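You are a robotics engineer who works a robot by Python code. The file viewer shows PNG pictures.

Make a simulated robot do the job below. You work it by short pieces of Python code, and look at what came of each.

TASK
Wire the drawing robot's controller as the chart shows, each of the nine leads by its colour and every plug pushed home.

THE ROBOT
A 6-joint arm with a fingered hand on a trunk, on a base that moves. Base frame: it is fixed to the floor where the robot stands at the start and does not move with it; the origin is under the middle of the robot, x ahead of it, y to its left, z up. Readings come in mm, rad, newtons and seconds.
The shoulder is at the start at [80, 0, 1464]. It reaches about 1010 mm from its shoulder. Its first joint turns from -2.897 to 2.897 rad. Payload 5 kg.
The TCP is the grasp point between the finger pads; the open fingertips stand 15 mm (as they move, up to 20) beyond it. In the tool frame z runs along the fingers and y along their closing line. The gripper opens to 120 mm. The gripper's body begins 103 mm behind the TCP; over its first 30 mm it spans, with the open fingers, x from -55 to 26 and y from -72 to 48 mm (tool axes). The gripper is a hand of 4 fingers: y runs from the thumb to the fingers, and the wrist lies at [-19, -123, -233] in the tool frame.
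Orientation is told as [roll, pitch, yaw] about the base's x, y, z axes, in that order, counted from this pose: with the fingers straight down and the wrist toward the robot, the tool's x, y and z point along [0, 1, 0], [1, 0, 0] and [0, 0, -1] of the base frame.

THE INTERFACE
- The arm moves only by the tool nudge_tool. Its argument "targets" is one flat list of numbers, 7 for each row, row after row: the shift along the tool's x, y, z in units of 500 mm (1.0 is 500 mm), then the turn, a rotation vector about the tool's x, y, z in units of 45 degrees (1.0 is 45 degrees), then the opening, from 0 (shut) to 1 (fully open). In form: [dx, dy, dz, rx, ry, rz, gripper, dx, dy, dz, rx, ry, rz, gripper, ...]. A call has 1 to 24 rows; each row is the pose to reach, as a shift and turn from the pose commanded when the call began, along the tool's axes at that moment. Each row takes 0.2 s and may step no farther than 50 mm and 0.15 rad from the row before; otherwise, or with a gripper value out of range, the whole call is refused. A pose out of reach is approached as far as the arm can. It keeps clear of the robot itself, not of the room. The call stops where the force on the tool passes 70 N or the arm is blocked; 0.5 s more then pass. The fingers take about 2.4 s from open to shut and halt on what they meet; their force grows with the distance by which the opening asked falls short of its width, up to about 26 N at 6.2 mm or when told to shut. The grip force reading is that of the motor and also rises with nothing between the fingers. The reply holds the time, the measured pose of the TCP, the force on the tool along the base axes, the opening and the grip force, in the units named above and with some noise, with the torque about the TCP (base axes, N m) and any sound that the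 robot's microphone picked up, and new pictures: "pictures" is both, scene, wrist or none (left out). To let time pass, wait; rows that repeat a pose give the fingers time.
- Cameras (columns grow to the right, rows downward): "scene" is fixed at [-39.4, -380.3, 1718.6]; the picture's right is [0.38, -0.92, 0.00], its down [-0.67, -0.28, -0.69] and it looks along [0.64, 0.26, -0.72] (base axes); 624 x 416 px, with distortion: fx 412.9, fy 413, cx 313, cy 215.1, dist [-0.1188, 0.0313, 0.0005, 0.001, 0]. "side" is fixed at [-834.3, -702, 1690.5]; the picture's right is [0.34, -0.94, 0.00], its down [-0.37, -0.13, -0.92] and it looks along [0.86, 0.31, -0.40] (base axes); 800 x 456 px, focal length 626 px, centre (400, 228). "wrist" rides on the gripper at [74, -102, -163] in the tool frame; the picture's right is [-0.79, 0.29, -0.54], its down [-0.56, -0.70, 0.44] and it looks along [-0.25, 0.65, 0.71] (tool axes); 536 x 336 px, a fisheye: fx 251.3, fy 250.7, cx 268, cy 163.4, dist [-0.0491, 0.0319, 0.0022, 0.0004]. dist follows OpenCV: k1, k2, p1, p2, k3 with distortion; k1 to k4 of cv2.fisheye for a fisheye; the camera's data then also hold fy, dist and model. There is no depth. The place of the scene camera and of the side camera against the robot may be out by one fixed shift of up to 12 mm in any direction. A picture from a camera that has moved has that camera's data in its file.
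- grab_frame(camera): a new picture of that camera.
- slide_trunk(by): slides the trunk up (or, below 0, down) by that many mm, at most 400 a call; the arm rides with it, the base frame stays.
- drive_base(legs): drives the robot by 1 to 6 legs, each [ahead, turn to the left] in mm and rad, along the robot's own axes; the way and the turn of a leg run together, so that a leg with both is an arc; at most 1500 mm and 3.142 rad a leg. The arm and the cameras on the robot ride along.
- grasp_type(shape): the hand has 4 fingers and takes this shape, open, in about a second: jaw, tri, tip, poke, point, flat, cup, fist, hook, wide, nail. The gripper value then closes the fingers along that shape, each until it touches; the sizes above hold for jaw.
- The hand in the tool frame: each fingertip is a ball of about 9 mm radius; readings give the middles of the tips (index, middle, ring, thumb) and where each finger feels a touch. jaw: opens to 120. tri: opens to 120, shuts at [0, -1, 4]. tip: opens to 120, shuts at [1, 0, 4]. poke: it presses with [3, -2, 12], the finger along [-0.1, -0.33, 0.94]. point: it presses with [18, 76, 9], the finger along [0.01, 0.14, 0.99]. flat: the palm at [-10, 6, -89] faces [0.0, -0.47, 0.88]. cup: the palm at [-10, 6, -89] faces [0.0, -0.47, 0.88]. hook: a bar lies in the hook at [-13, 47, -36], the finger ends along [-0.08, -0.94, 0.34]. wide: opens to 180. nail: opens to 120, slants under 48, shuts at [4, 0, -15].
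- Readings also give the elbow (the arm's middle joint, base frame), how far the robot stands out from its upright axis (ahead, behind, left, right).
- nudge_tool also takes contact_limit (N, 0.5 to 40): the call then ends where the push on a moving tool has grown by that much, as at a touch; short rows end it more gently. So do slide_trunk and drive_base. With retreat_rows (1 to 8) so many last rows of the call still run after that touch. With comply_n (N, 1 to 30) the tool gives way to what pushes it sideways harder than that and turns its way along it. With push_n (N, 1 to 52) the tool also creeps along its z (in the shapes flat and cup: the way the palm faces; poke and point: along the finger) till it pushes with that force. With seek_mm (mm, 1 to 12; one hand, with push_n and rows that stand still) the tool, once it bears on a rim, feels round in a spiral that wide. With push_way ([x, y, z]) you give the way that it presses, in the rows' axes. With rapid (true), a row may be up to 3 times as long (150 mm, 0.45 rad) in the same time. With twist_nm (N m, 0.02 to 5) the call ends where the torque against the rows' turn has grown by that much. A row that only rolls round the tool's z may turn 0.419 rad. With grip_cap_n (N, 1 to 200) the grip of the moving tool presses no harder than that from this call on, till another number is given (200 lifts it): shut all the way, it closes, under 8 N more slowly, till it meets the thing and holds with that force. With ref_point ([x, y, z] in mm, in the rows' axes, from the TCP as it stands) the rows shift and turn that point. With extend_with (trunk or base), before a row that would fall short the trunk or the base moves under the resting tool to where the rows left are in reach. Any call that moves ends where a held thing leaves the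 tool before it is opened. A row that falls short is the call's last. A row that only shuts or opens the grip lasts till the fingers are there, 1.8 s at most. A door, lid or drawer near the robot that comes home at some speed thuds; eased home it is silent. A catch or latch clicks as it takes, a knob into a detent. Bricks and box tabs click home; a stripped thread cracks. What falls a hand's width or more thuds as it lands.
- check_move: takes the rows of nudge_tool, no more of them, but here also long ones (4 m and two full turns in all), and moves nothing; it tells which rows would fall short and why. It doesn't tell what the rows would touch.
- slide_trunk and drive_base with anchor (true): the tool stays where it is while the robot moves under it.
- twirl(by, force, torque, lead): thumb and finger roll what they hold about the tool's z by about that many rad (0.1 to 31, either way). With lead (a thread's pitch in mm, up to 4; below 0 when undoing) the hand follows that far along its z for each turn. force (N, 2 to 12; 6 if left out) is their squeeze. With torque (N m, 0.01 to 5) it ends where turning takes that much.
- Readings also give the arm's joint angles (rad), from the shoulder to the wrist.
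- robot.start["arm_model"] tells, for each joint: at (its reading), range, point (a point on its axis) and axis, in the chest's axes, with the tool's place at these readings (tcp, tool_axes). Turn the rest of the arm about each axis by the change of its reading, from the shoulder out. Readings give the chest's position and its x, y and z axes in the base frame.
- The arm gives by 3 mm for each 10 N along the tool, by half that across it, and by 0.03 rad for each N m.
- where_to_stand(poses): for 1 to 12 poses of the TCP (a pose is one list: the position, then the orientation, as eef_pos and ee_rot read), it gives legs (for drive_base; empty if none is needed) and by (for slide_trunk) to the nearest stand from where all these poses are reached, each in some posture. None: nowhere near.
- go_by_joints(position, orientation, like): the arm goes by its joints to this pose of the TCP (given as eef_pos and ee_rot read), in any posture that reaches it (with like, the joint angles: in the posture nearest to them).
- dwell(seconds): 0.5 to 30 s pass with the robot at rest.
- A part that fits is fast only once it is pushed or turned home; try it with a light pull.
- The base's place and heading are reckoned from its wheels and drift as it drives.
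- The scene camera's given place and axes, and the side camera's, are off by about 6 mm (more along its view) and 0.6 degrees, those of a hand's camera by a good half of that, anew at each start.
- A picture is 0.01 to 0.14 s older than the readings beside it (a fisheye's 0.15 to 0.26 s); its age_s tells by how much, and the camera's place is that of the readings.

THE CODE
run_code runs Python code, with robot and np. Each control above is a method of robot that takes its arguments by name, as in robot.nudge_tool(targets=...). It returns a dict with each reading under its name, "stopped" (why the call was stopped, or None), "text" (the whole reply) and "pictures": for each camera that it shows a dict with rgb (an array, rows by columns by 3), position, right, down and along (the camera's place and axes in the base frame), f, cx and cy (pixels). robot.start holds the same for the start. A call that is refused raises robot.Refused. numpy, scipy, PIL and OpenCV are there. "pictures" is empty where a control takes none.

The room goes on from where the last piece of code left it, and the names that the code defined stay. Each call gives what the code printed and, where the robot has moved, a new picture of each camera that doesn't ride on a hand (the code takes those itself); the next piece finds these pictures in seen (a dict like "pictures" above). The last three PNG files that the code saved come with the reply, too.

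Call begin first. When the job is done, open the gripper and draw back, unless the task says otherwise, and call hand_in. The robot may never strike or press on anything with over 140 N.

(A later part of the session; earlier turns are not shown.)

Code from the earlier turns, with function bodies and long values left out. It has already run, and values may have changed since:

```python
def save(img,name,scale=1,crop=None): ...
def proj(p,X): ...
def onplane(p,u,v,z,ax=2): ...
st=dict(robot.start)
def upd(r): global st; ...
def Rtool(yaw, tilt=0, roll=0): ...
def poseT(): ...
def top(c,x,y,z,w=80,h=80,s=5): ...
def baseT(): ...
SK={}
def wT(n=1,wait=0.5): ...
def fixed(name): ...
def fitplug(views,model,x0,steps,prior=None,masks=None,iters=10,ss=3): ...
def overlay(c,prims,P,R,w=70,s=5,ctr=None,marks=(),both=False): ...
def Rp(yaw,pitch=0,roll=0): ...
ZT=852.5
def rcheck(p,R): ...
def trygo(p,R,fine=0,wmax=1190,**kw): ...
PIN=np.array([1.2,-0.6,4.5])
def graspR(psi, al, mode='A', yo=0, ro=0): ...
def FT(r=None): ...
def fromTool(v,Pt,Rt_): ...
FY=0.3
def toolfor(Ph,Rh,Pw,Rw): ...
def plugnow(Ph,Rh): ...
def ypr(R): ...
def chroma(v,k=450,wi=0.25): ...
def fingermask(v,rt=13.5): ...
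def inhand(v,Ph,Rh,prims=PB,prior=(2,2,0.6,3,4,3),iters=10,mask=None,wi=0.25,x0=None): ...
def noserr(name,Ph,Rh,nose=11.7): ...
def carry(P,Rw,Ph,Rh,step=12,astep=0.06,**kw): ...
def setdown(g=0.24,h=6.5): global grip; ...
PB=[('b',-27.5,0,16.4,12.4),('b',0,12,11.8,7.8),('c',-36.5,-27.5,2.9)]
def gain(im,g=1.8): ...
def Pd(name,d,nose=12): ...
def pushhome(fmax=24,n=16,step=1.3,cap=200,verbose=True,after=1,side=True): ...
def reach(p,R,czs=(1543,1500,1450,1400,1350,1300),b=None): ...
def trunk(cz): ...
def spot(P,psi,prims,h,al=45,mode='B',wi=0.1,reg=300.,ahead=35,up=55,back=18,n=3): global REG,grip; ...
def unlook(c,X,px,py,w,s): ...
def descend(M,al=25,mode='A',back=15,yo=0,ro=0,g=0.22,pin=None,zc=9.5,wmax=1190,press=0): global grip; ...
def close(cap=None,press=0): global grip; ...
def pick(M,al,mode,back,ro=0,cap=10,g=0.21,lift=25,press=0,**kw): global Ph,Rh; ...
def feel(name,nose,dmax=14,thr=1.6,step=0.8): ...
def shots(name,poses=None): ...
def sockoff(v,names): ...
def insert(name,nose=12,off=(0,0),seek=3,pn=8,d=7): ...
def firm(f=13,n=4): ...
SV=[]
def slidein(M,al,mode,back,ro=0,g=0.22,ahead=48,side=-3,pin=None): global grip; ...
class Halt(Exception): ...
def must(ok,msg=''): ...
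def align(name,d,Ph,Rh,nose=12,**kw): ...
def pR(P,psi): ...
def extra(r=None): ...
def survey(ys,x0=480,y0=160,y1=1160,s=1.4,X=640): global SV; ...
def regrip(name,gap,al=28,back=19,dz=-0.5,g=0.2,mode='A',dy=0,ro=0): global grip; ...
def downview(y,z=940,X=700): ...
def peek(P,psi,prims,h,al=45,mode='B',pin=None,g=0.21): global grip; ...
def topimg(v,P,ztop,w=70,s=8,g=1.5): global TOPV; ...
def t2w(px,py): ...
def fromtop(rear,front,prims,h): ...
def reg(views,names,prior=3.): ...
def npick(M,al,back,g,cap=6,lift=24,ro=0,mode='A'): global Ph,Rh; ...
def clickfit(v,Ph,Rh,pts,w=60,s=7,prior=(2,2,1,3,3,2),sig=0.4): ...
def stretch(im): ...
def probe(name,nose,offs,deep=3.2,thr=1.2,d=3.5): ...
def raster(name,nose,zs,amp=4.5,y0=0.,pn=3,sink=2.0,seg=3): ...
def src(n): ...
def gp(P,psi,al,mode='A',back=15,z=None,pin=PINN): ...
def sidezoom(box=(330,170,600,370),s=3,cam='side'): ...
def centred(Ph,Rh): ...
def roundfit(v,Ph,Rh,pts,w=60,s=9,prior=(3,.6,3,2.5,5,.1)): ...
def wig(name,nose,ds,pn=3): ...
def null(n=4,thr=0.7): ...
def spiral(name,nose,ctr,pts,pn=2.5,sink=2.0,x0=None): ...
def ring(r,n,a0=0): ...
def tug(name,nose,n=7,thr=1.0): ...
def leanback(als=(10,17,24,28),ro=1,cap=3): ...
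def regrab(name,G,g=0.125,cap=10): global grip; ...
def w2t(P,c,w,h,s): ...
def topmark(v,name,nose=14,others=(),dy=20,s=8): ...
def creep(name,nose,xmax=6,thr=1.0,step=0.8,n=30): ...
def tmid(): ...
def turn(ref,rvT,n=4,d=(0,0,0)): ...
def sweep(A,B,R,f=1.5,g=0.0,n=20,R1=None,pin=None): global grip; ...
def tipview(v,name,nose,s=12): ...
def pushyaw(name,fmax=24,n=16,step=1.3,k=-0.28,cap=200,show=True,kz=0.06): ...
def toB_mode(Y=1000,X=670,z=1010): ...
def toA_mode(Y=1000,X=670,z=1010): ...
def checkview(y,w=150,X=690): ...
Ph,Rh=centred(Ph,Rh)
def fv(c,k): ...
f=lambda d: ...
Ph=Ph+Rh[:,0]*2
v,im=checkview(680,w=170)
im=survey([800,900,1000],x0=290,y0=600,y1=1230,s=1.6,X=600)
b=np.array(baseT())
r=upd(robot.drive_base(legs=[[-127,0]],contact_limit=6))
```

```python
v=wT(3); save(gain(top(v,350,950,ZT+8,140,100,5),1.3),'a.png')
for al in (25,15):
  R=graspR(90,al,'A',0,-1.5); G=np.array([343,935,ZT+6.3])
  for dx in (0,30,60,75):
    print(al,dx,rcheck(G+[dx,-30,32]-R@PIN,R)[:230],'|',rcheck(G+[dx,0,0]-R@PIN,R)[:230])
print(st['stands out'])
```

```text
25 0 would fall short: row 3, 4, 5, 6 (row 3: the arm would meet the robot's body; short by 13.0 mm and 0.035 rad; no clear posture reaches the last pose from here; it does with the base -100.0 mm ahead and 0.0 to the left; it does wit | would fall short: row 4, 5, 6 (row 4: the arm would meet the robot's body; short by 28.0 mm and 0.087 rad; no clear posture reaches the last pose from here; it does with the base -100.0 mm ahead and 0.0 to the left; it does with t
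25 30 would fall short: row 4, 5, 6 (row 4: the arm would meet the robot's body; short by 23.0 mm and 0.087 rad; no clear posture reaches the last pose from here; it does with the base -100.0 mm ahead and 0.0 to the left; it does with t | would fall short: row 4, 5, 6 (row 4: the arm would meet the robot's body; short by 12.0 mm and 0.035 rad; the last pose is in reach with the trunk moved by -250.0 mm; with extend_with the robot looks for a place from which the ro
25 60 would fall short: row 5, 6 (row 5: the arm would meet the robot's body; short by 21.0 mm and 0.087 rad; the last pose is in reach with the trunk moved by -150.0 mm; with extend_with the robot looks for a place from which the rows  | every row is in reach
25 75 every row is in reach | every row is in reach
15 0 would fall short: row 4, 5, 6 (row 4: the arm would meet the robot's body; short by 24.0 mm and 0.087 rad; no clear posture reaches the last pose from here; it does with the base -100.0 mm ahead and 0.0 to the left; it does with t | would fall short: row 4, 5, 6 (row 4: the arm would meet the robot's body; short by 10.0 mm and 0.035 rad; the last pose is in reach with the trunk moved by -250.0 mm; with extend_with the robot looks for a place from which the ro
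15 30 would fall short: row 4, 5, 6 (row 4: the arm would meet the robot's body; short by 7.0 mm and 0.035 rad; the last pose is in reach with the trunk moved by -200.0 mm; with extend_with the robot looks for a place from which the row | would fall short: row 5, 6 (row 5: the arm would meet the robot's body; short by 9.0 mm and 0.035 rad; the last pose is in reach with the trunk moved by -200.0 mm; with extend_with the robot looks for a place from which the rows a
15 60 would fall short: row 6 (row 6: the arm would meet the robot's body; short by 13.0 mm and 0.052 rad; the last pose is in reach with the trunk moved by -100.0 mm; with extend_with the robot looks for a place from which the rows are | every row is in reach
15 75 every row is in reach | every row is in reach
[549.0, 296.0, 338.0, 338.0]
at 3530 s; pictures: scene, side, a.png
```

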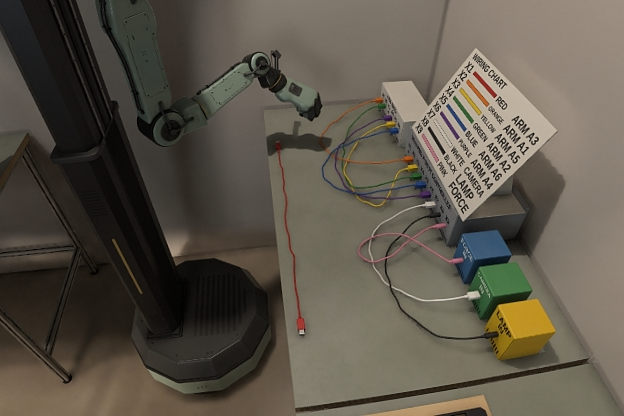

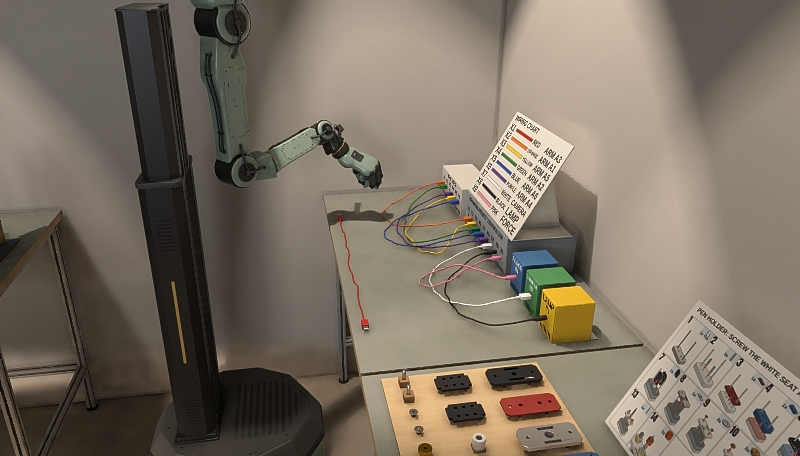

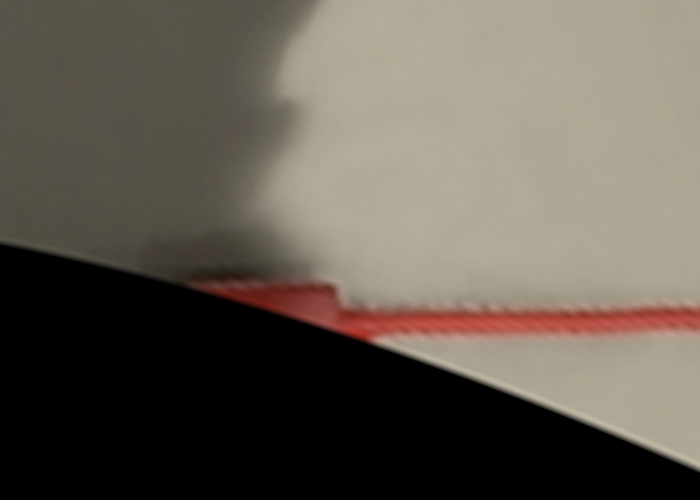

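```python
c=fixed('scene')
for uv in [(68,380),(95,271),(136,355),(140,330)]: print(uv,onplane(c,*uv,0),onplane(c,*uv,60))
print('trestle top',onplane(c,30,133,850))
R=graspR(90,25,'A',0,-1.5); G=np.array([335,963,ZT+6.3])
for dx in (45,55,65,75):
    print(dx,rcheck(G+[dx,-38,32]-R@PIN,R)[:130],'|',rcheck(G+[dx,0,0]-R@PIN,R)[:130],'|',rcheck(G+[dx,10,30]-R@PIN,R)[:130])
save(gain(top(c,-300,750,0,1200,1000,0.7),1.8),'a.png')
```

```text
(68, 380) [-660.56  565.95    0.  ] [-626.72  538.3    60.  ]
(95, 271) [-660.82 1157.79    0.  ] [-626.97 1109.48   60.  ]
(136, 355) [-369.49  655.05    0.  ] [-345.82  624.3    60.  ]
(140, 330) [-367.43  780.26    0.  ] [-343.83  745.13   60.  ]
trestle top [-607.64 1186.26  850.  ]
45 would fall short: row 4, 5, 6 (row 4: the arm would meet the robot's body; short by 10.0 mm and 0.035 rad; the last pose is in rea | would fall short: row 5, 6 (row 5: the arm would meet the robot's body; short by 7.0 mm and 0.035 rad; the last pose is in reach w | would fall short: row 5, 6 (row 5: the arm would meet the robot's body; short by 3.0 mm and 0.017 rad; the last pose is in reach w
55 would fall short: row 4, 5, 6 (row 4: the arm would meet the robot's body; short by 4.0 mm and 0.017 rad; the last pose is in reac | would fall short: row 6 (row 6: the arm would meet the robot's body; short by 6.0 mm and 0.035 rad; the last pose is in reach with | would fall short: row 6 (row 6: the arm would meet the robot's body; short by 6.0 mm and 0.035 rad; the last pose is in reach with
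65 would fall short: row 5, 6 (row 5: the arm would meet the robot's body; short by 13.0 mm and 0.052 rad; the last pose is in reach  | every row is in reach | every row is in reach
75 every row is in reach | every row is in reach | every row is in reach
at 3530 s; pictures: scene, side, a.png
```

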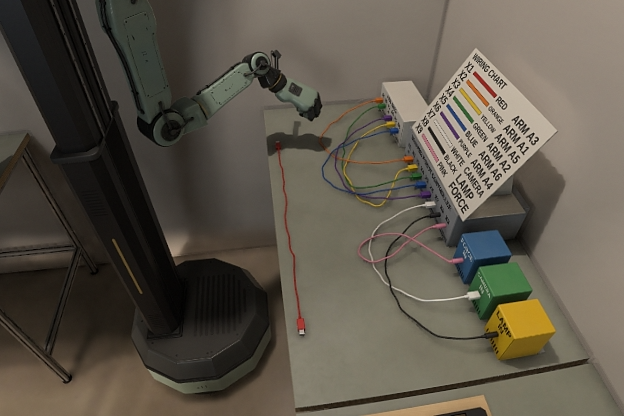

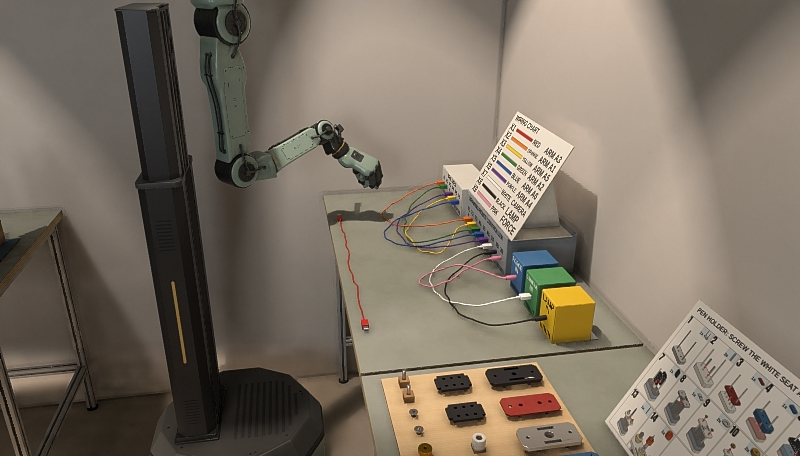

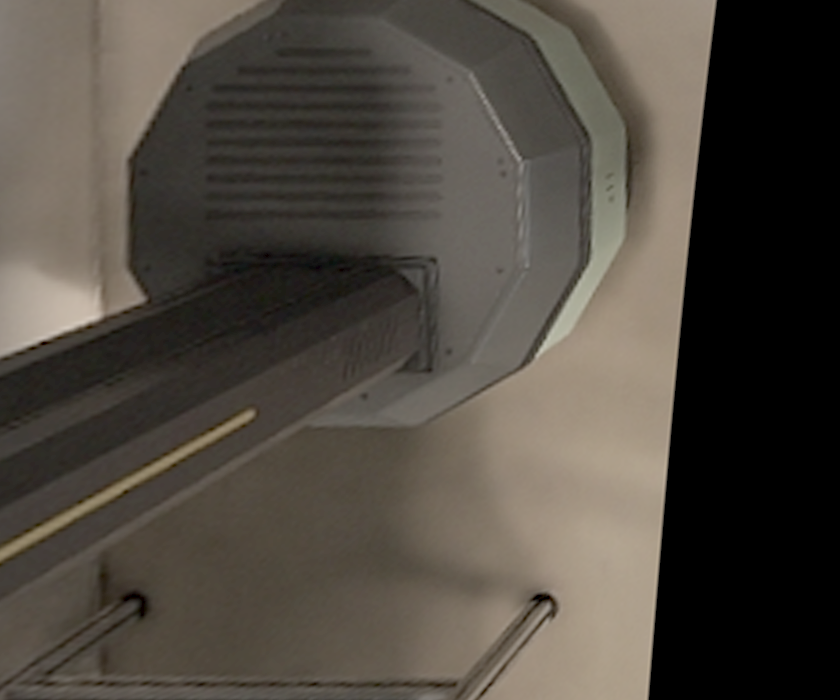

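```python
r=upd(robot.drive_base(legs=[[-90,0]],contact_limit=6)); print(r['stopped'],baseT())
must(trygo([350,960,ZT+80],graspR(85,25,'A')))
v,M,im=spot([333,980],90,PB,6.3,25,'A'); must(v is not None); save(im,'a.png'); save(gain(v['rgb'],1.3),'b.png')
```

```text
None (np.float64(-145.1079329429378), np.float64(738.144828470015), np.float64(1.2010091171429593))
spot [335.49 981.16  90.12] [19.6]
at 3536 s; pictures: scene, side, a.png, b.png
```

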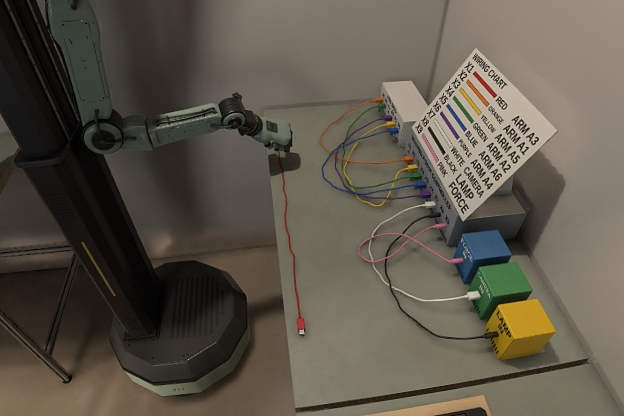

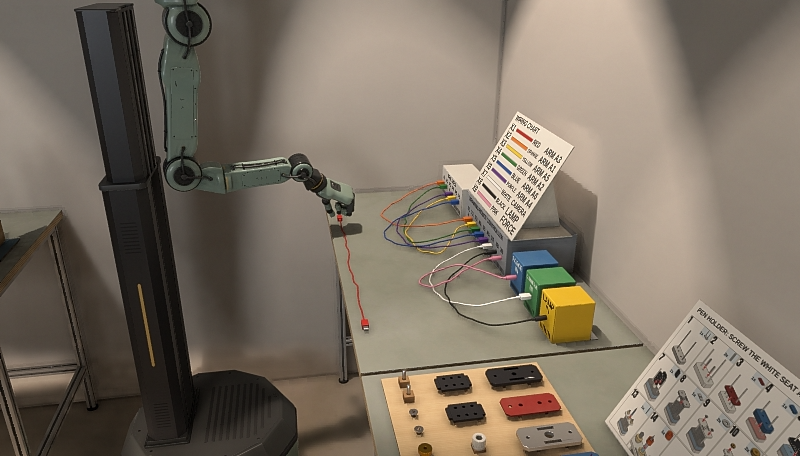

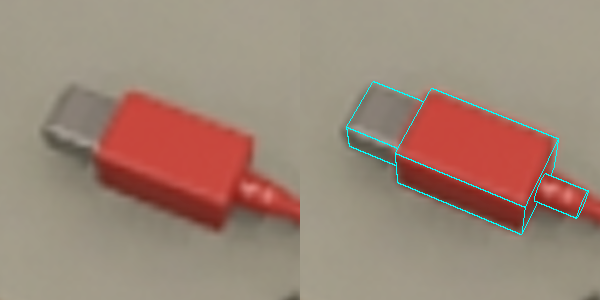

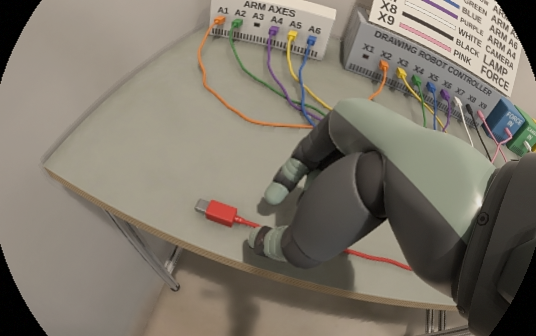

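```python
v2,im=pick(M,25,'A',16.5,-1.5,cap=11,g=0.22); must(v2 is not None); save(im,'a.png')
Ph,Rh=centred(Ph,Rh)
must(st['finger_gap']>9)
must(carry([370,1030,ZT+45],Rp(80),Ph,Rh,contact_limit=6))
must(carry([430,1090,ZT+45],Rp(55),Ph,Rh,contact_limit=6))
must(carry([478,1120,ZT+30],Rp(35),Ph,Rh,contact_limit=6))
v=wT(3); save(gain(v['rgb'],1.3),'b.png'); print(FT(),st['finger_gap'])
```

```text
down [ 0.59 -1.51  1.85] [(867.2, 1.42), (867.5, 1.94)] [-0.02 -0.15  1.17] tip z 11.1302773491891 11.571791615376924
gripped 11.8 5.2 [0.19 0.19 1.32] [[2.0, 8.0, 5.6], None, None, [-0.7, -10.8, 5.4]] []
lifted 13.0 5.0 [[1.4, 7.8, 4.6], None, None, [0.8, -8.8, 3.7]]
axis at pinch (tool) [-0.25 -1.93  7.88] mid [ 1.43 -0.8   4.28] back 16.58610218554385
[ 0.18  0.06 -0.53] 13.0
at 3565 s; pictures: scene, side, a.png, b.png
```

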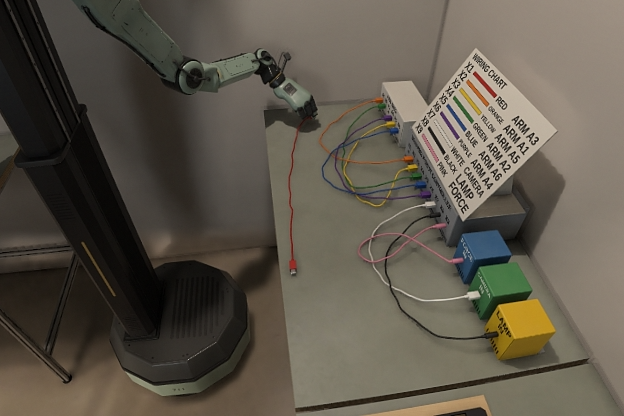

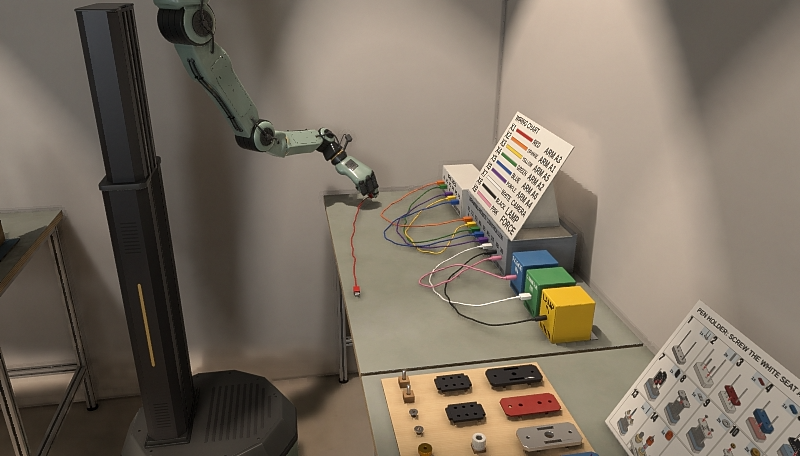

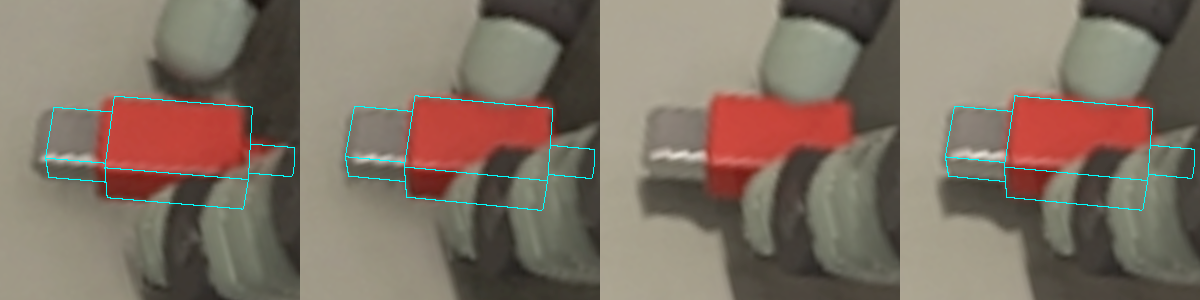

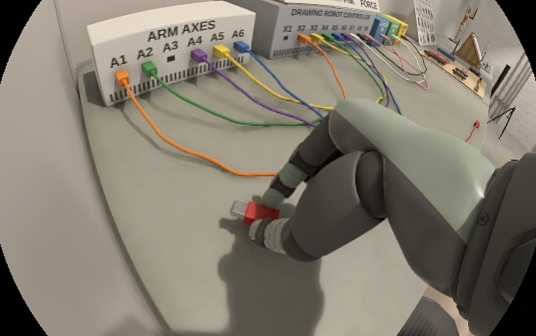

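```python
Pset,hset=setdown(g=0.26); print(Pset,hset)
v=wT(3); save(gain(v['rgb'],1.3),'b.png')
must(trygo([470,1060,ZT+120],graspR(40,25,'A')))
r=upd(robot.drive_base(legs=[[130,0]],contact_limit=6)); print(r['stopped'],baseT(),poseT()[0])
trunk(1500)
toB_mode(X=620)
```

```text
set [ 466.28 1110.77  863.14] (865.9, 2.18)
[ 480.04 1119.87  858.75] 35.07105530380489
None (np.float64(-16.403901429098273), np.float64(739.3786323785024), np.float64(0.7999386605513763)) [ 600.9 1063.4  972.4]
trunk 1500.1 None [ 601.06 1063.88  974.3 ]
at 3592 s; pictures: scene, side, b.png
```

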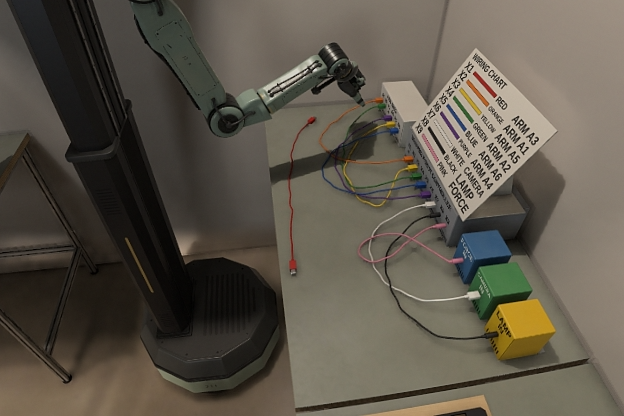

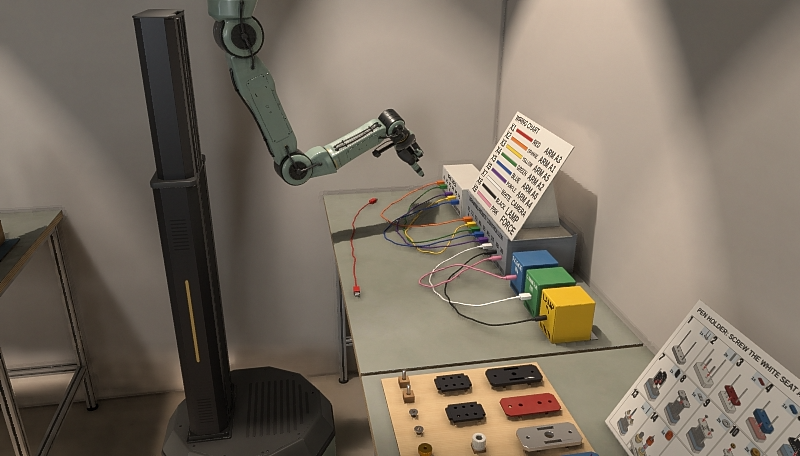

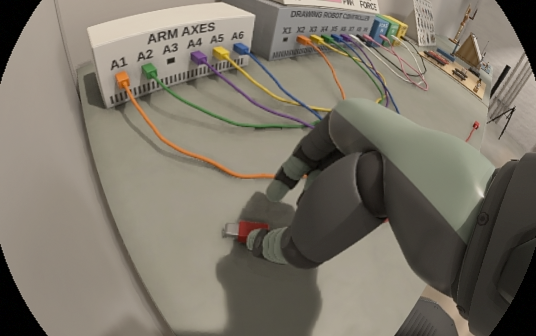

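```python
must(trygo([520,1070,ZT+110],graspR(25,45,'B'),contact_limit=6))
v,M,im=spot(Pset[:2],hset,PB,6.3,45,'B',ahead=30); must(v is not None); save(im,'a.png'); save(gain(v['rgb'],1.3),'b.png'); print(FT())
```

```text
spot [ 476.98 1125.57   50.17] [25.1]
[-0.19  0.11 -0.01]
at 3599 s; pictures: scene, side, a.png, b.png
```

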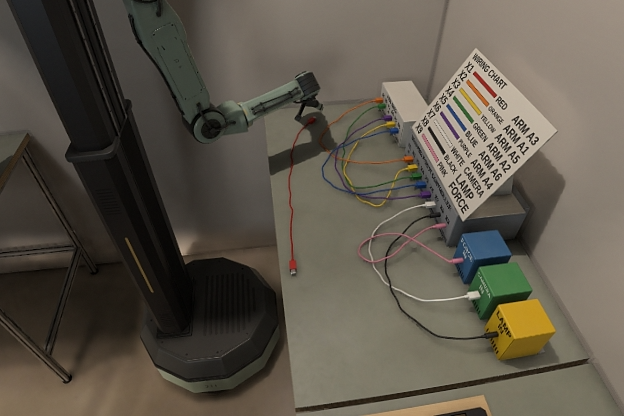

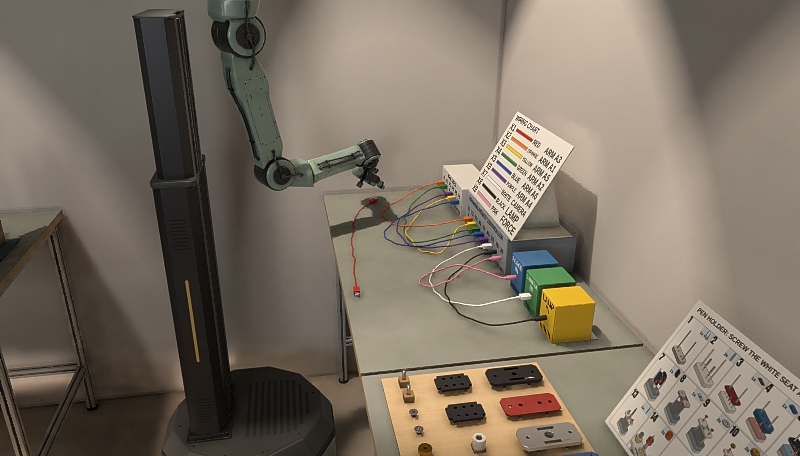

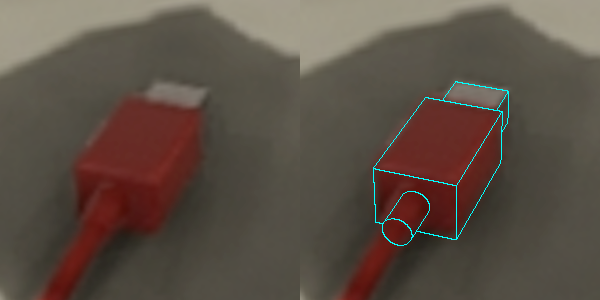

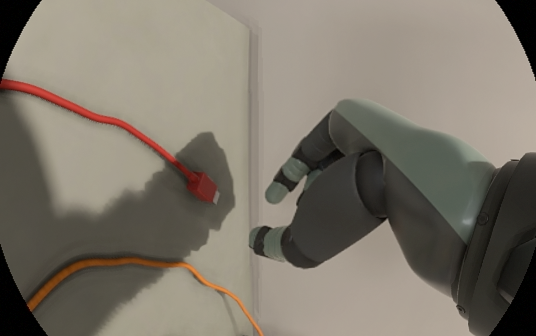

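```python
h=ypr(M[2])[0]; RB=graspR(h,45,'B',0,3); G=M[1]-Rp(h)[:,0]*17.5
print(reach(G-RB@PIN,RB), rcheck(G-RB@PIN,RB)[:200])
v,M,im=spot(M[1][:2],h,PB,6.3,45,'B',ahead=22,up=45); must(v is not None); save(im,'a.png'); save(gain(v['rgb'],1.3),'b.png'); print(FT())
```

```text
['0.36/193', '0.49/180', '0.61/174', '0.53/175', '0.45/182', '0.37/195'] every row is in reach
spot [ 477.64 1125.     49.42] [25.3]
[0.14 0.02 0.24]
at 3601 s; pictures: scene, side, a.png, b.png
```

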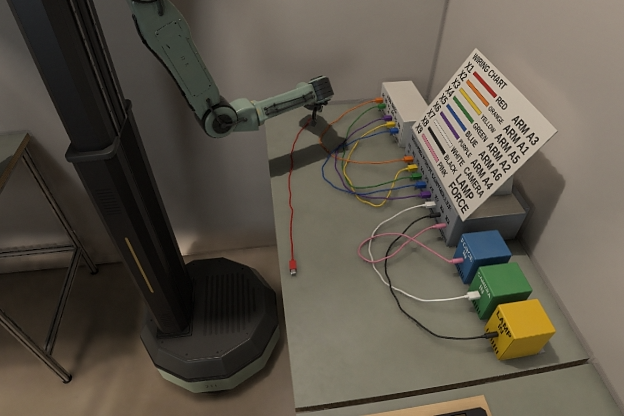

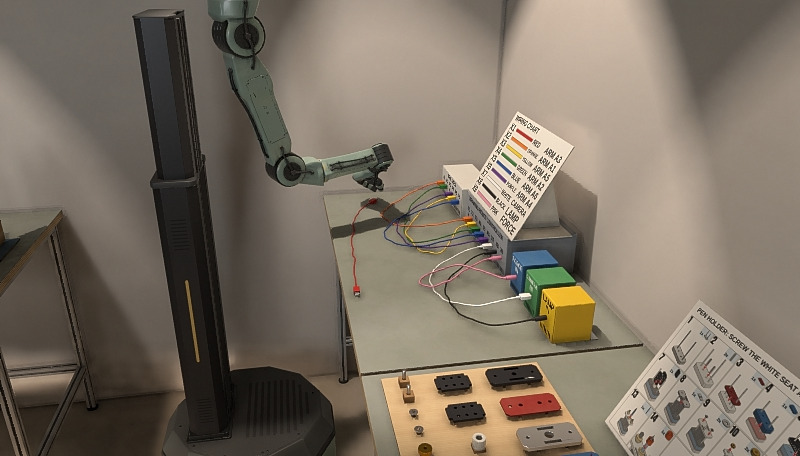

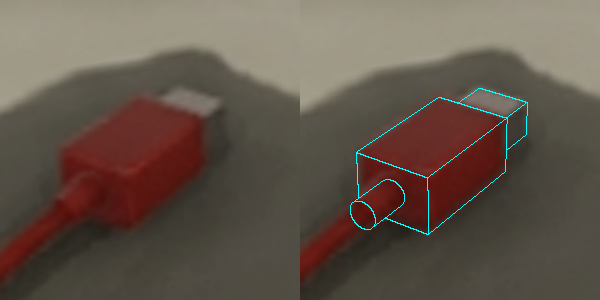

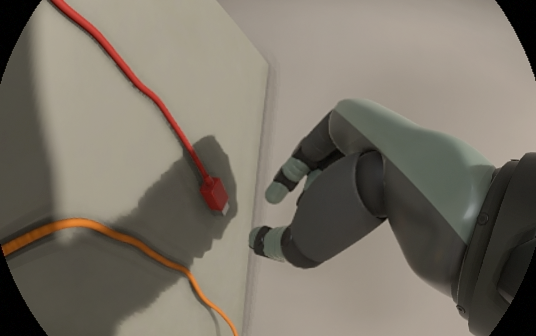

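```python
M=(M[0],M[1]+Rp(50)@[0,0.3,0],Rp(51))
v2,im2=pick(M,45,'B',17.5,3,cap=11,g=0.21); must(v2 is not None); save(im2,'a.png')
Ph,Rh=centred(Ph,Rh)
```

```text
down [-1.3   0.7   0.79] [(866.6, 0.26), (866.2, 2.07)] [ 0.5  -0.31  0.34] tip z 9.831606181084794 10.75818099656692
gripped 12.8 10.7 [-0.22 -0.01  0.32] [[1.2, 7.3, 4.7], None, None, [0.4, -11.2, 3.1]] []
lifted 12.8 11.2 [[1.2, 6.8, 4.3], None, None, [1.2, -9.7, 3.0]]
axis at pinch (tool) [ 3.77 -1.44  6.05] mid [ 1.57 -1.57  3.88] back 18.498533619036692
at 3625 s; pictures: scene, side, a.png
```

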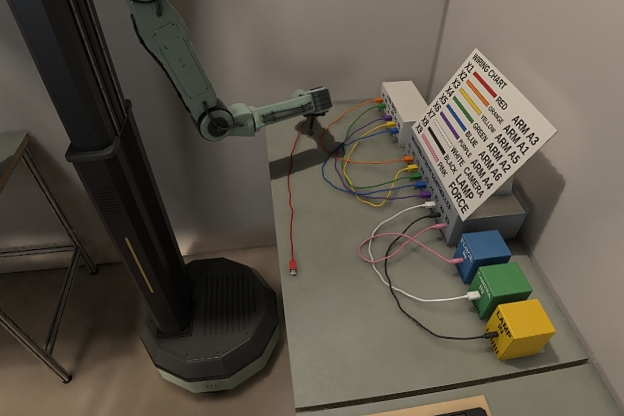

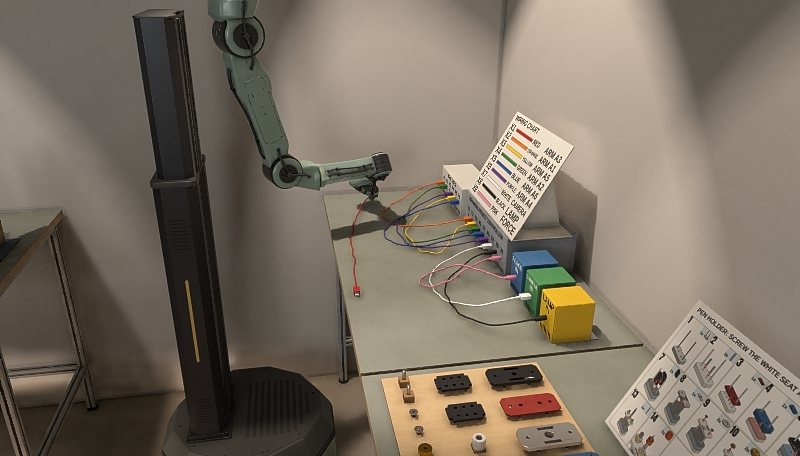

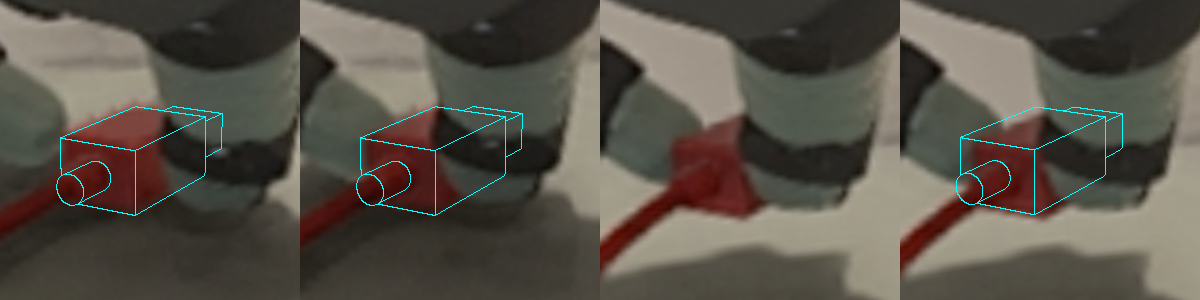

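```python
must(carry([490,1110,ZT+85],Rp(35),Ph,Rh,contact_limit=6))
must(carry([530,1085,ZT+95],Rp(5),Ph,Rh,contact_limit=6))
r=upd(robot.drive_base(legs=[[125,0]],contact_limit=6)); print(r['stopped'],baseT(),plugnow(Ph,Rh)[0],FT(),st['finger_gap'])
for d in (22,-4):
    p,R=toolfor(Ph,Rh,Pd('A3',d),Rp(FY)); print(rcheck(p,R)[:200])
must(carry(Pd('A3',55)+[0,12,45],Rp(FY),Ph,Rh,contact_limit=6,fine=1)); va=wT(5); print(sockoff(va,['A3']))
x,sd,rms,Mi,PR=inhand(va,Ph,Rh,prims=PB); print(x,sd,rms)
save(np.hstack([gain(overlay(va,PB,*fromTool(va,Ph,Rh),w=60,s=6,both=True),1.5),gain(overlay(va,*Mi,w=60,s=6),1.5)]),'a.png'); save(gain(va['rgb'],1.3),'b.png')
```

```text
None (np.float64(113.77993868981373), np.float64(746.1179032510494), np.float64(1.143713337629869)) [ 654.76 1087.    946.38] [ 0.63  0.68 -1.  ] 12.8
every row is in reach
every row is in reach
None
[  1.58  -1.72   0.73 -16.11  14.43  -8.51] [0.77 0.58 0.35 1.69 1.27 1.24] [61.1]
at 3636 s; pictures: scene, side, a.png, b.png
```

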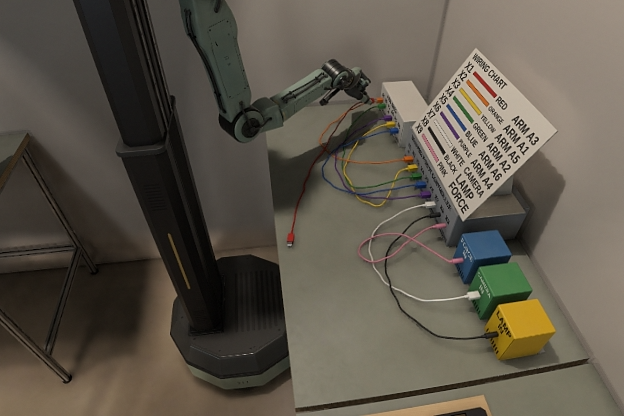

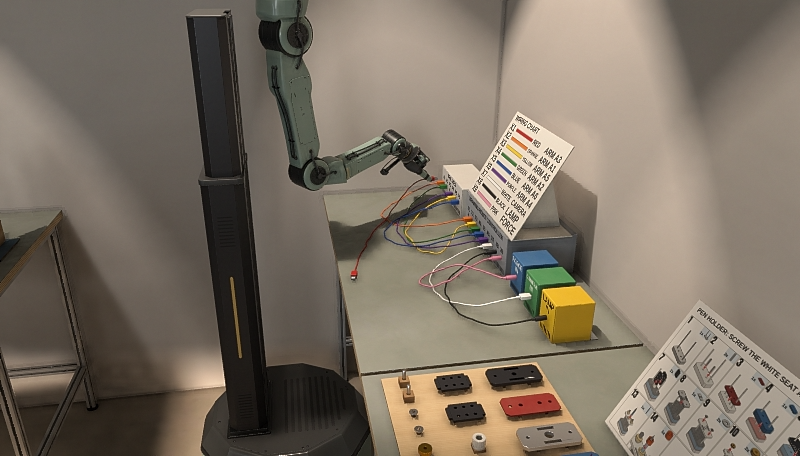

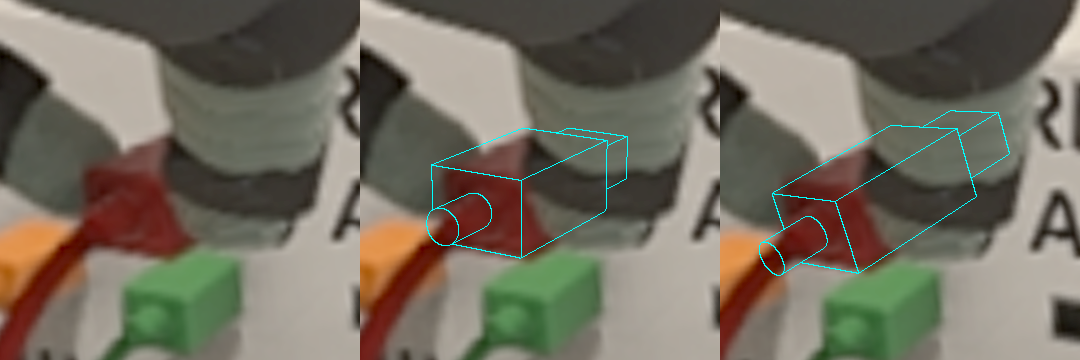

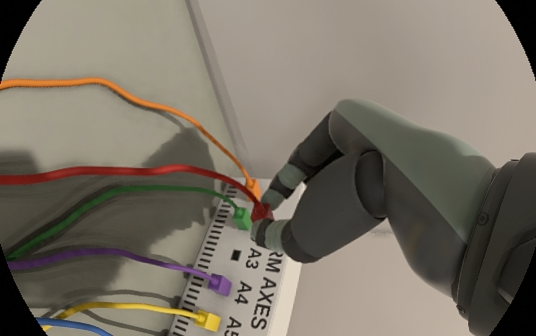

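```python
vs=[va,wT(5)]
must(carry(Pd('A3',45)+[0,22,50],Rp(FY),Ph,Rh,contact_limit=6,fine=1)); vs.append(wT(5))
must(carry(Pd('A3',70)+[0,8,35],Rp(FY),Ph,Rh,contact_limit=6,fine=1)); vs.append(wT(5))
for w_ in vs: print(sockoff(w_,['A3']), w_['position']-SK['A3'])
save(np.vstack([np.hstack([fv(w_,'A3') for w_ in vs]),np.hstack([gain(overlay(w_,PB,*fromTool(w_,Ph,Rh),w=50,s=7),1.5) for w_ in vs]),np.hstack([gain(overlay(w_,PB[:1],SK['A4']+[0,0,.5],Rp(FY),w=50,s=7),1.3) for w_ in vs])]),'a.png')
```

```text
None [-257.52  -96.26  108.47]
None [-257.52  -96.26  108.47]
None [-246.73  -85.21  110.27]
None [-271.99 -102.06   96.56]
at 3642 s; pictures: scene, side, a.png
```

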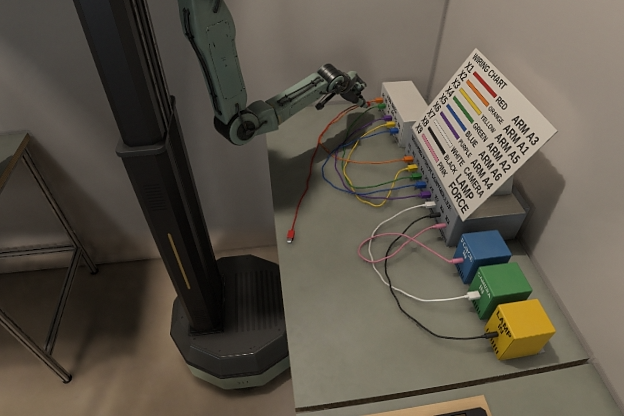

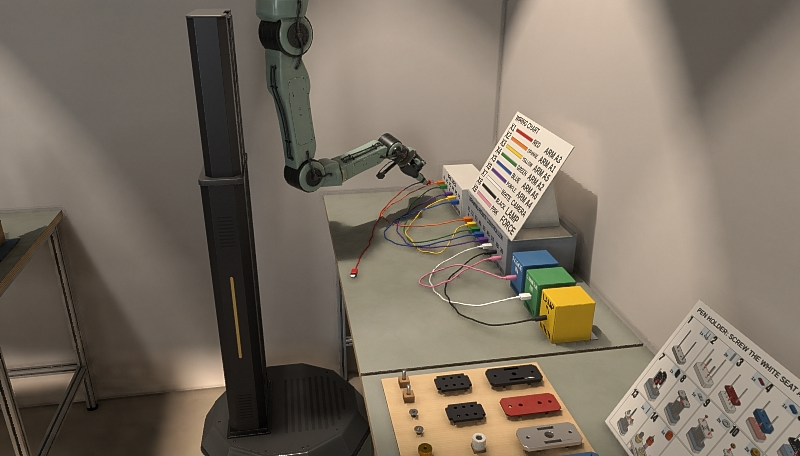

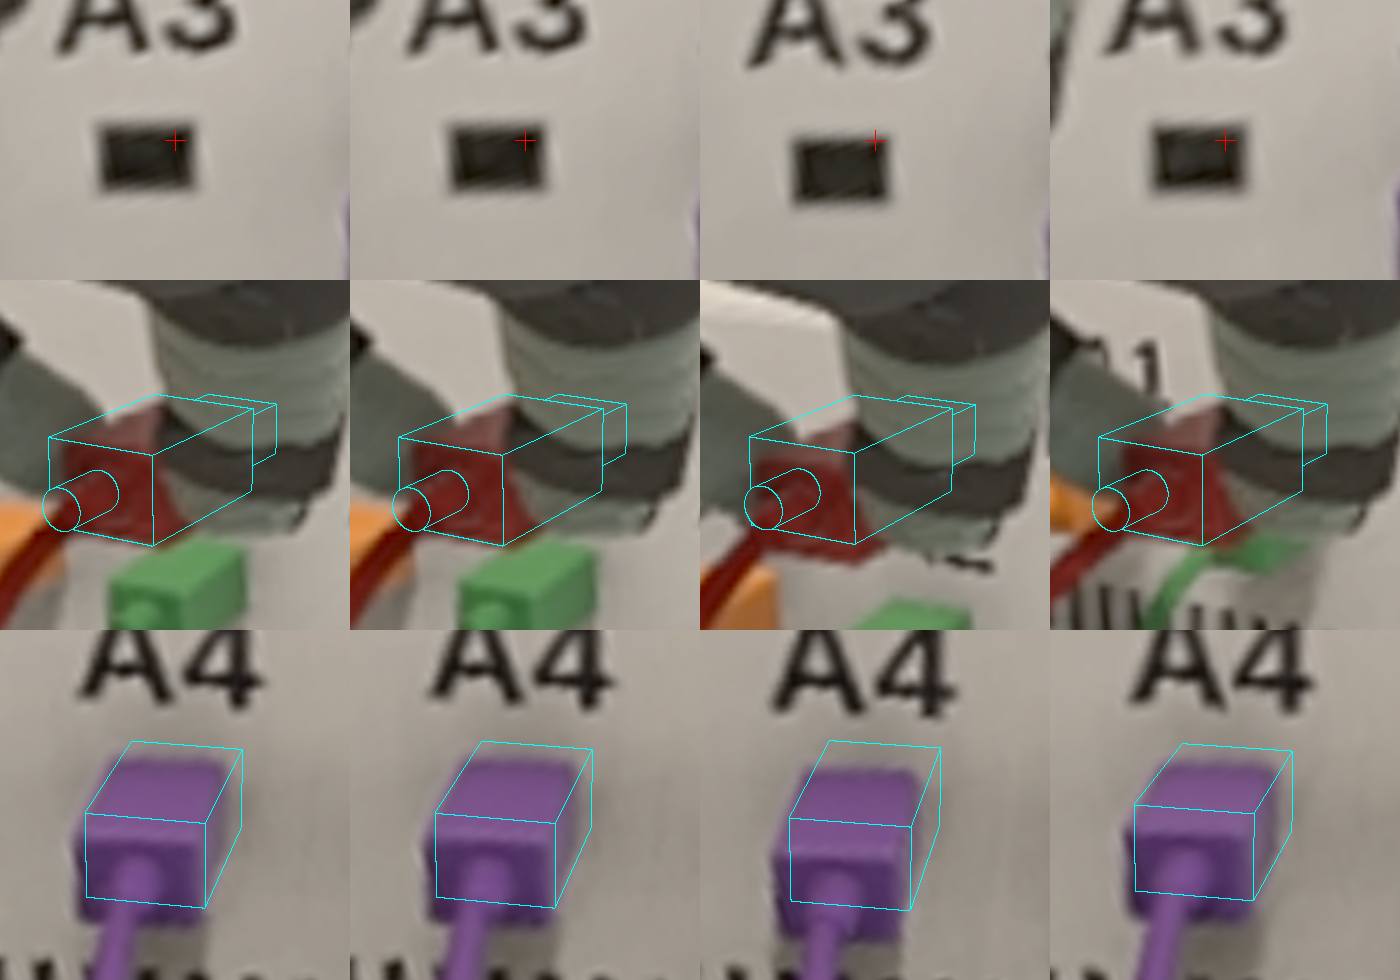

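```python
def seatfit(v,names,x0=(0,0)):
    out=[]; m=fingermask(v)
    for k in names:
        uv=proj(v,SK[k]+[-14,0,0])
        if not(12<uv[0]<524 and 12<uv[1]<324): continue
        mod=lambda x:(PB[:1],SK[k]+[0,x[0],.5+x[1]],Rp(FY))
        x_,sd_,r_=fitplug([chroma(v,wi=0.15)],mod,np.array(x0,float),[.4,.4],prior=(5,5),masks=[m],iters=8,ss=3)
        out.append((k,x_,r_[0])); print('  ',k,x_,sd_,r_)
    return out
OB=[]
for w_ in (vs[0],vs[2],vs[3]):
    print('view'); OB.append((w_,seatfit(w_,['A1','A2','A4','A5','A6'],x0=(2,-3))))
```

```text
view
   A1 [ 7.09 -4.3 ] [0.19 0.13] [62.8]
   A2 [ 4.97 -4.34] [0.26 0.25] [26.9]
   A4 [ 1.91 -3.23] [0.19 0.23] [12.7]
   A5 [ 1.43 -3.65] [0.1  0.13] [23.0]
view
   A1 [ 9.   -6.72] [0.16 0.13] [59.8]
   A2 [ 5.84 -5.71] [0.24 0.21] [13.7]
   A4 [ 2.68 -5.22] [0.18 0.21] [13.1]
view
   A1 [-3.32 -5.66] [0.26 0.17] [76.5]
   A2 [16.02 -0.28] [0.24 0.14] [77.7]
   A4 [ 1.84 -3.53] [0.21 0.22] [13.4]
at 3642 s; pictures: none, as the robot has not moved
```

```python
for k in SK: SK[k]=SK[k]+np.array([-7.3,1.2,0])
Ph=Ph+Rh[:,0]*2
must(carry(Pd('A3',22)+[0,0,12],Rp(FY),Ph,Rh,contact_limit=5))
must(carry(Pd('A3',20),Rp(FY),Ph,Rh,contact_limit=5,fine=1)); v=wT(4); print(FT())
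save(np.hstack([gain(overlay(v,PB,*fromTool(v,Ph,Rh),w=70,both=True,marks=[SK['A3']]),1.6)]+[gain(overlay(v,PB[:1],SK[k]+[0,0,.5],Rp(FY),w=50,s=7),1.3) for k in ('A4',)]),'a.png'); save(gain(v['rgb'],1.3),'b.png')
```

```text
[-0.3   0.45  0.02]
at 3647 s; pictures: scene, side, a.png, b.png
```

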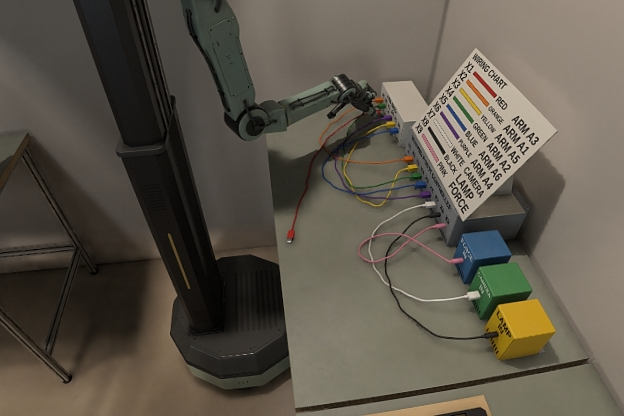

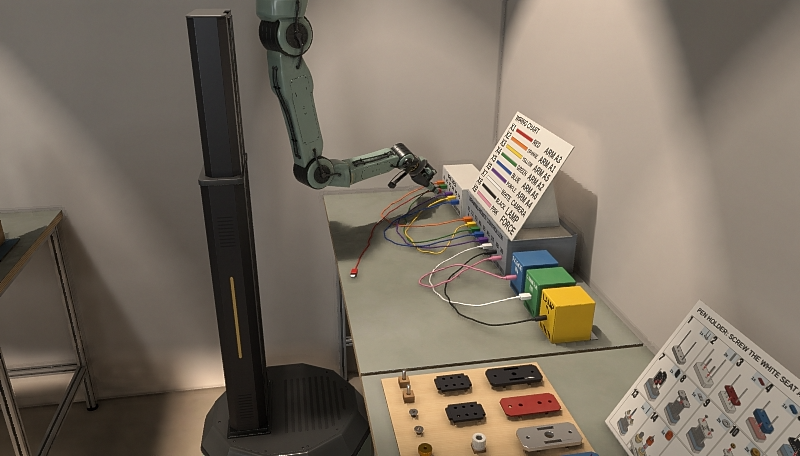

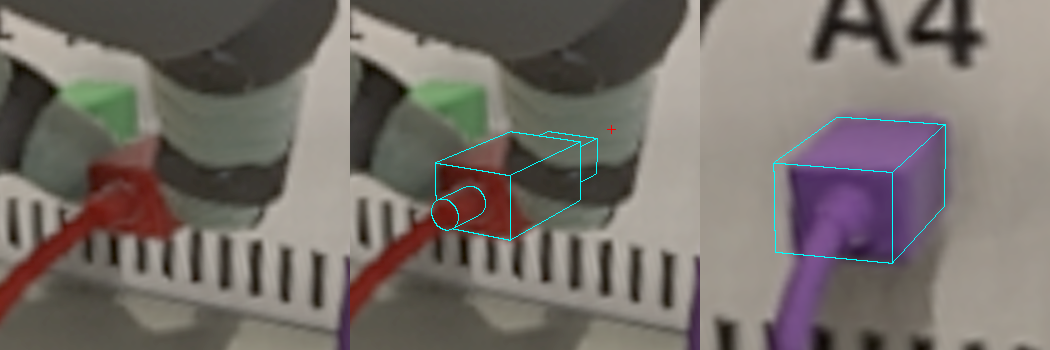

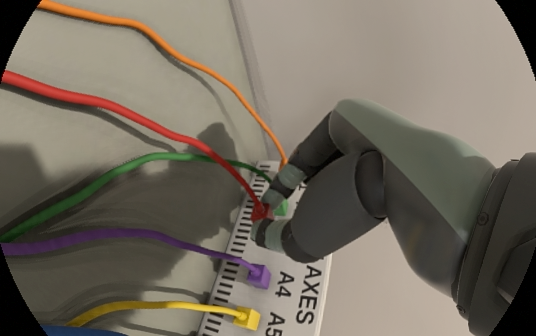

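```python
e0,e1=insert('A3',off=(-0.3,0.7),seek=3.5)
v=wT(5)
ims=[gain(overlay(v,PB,*fromTool(v,Ph,Rh),w=60,s=7,both=True,marks=[SK['A3']]),1.7), gain(overlay(v,PB[:1],SK['A4']+[0,0,.5],Rp(FY),w=60,s=7),1.3)]
save(np.hstack(ims),'a.png'); print(st['touch'],FT())
```

```text
aligned [-7.39 -0.42  0.49]
touch True [-0.61 -1.1  -0.45] [-1.28  0.35 -0.11]
['the tool went since the first touch: [4.5, -4.6, 0.2]', 'stopped in row 6: it sank and bears again, or is held from two sides; the commanded pose is now the measured one']
after seek [ 8.53 -0.3  -0.2 ] [-3.02  0.52  0.79] 12.6 11.1
[[3.3, 6.6, 4.7], None, None, [1.4, -10.1, 2.0]] [-2.63  0.61  0.88]
at 3661 s; pictures: scene, side, a.png
```

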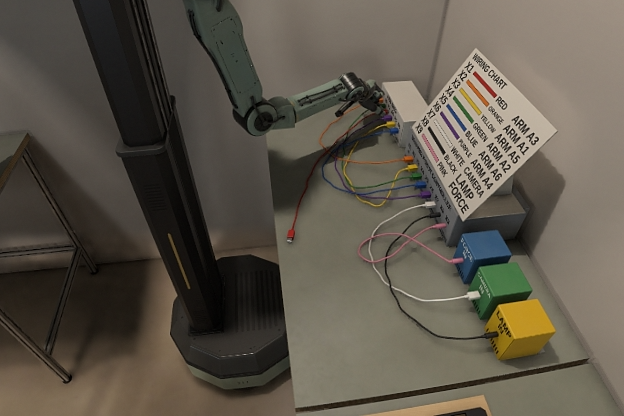

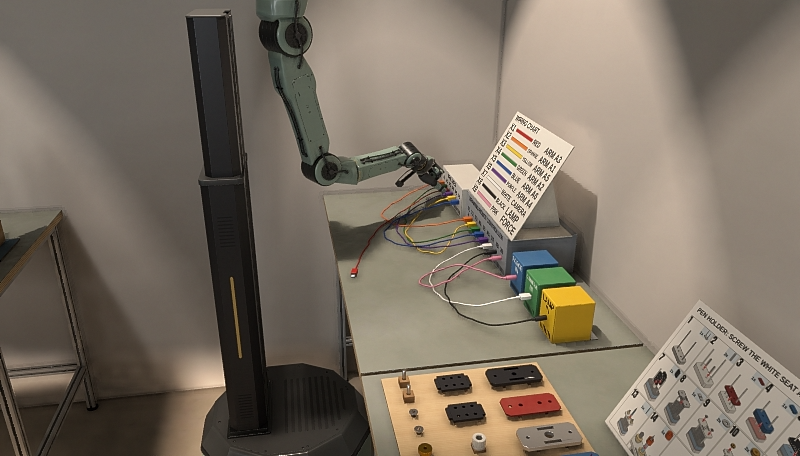

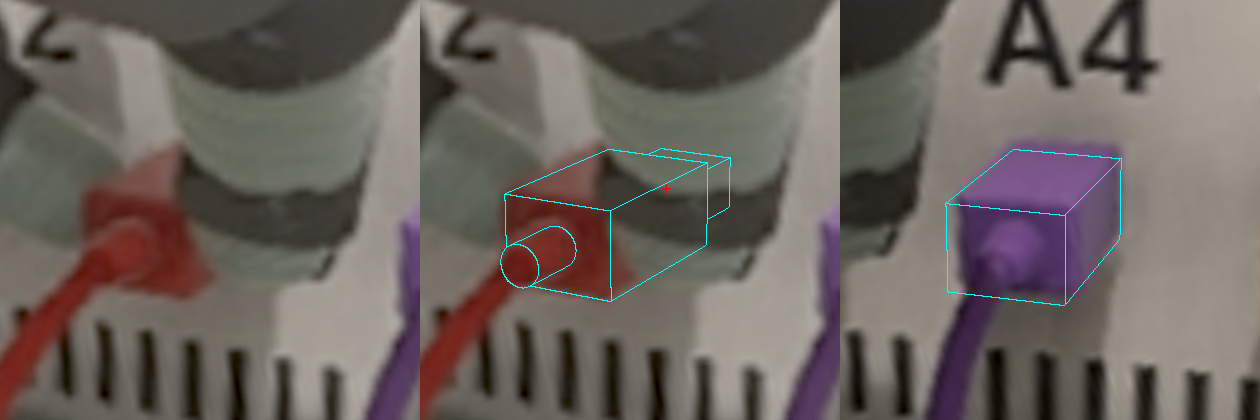

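```python
ok=pushhome(fmax=23,n=14); print(ok, noserr('A3',Ph,Rh,12))
v=wT(5)
ims=[gain(overlay(v,PB[:1],SK['A3']+[0,0,.5],Rp(FY),w=60,s=7,both=True),1.7), gain(overlay(v,PB[:1],SK['A4']+[0,0,.5],Rp(FY),w=60,s=7),1.3)]
save(np.hstack(ims),'a.png')
```

```text
[0.39 0.47 0.  ] [-3.97 -0.81  0.29] 10.5 26.2 []
[ 0.66 -0.85  1.4 ] [-5.78  0.09  0.76] 10.5 26.2 []
[ 0.88 -0.86  1.2 ] [-7.47  0.48  1.07] 10.5 26.2 []
[2.69 0.05 1.4 ] [-8.64  1.63  1.02] 10.4 25.8 []
[3.39 0.45 0.3 ] [-10.71   1.93   0.41] 10.4 25.9 []
[3.55 0.13 0.9 ] [-13.38   1.72   1.52] 10.4 26.0 []
[3.7  1.78 1.5 ] [-14.26  -0.64   0.93] 10.4 26.0 []
[7.31 0.02 2.8 ] [-10.28   0.45   0.18] 10.4 26.0 ['heard: snap']
[7.67 0.04 2.6 ] [-14.69  -0.86   2.47] 10.4 25.9 []
True [13.91  0.48  1.26]
at 3673 s; pictures: scene, side, a.png
```

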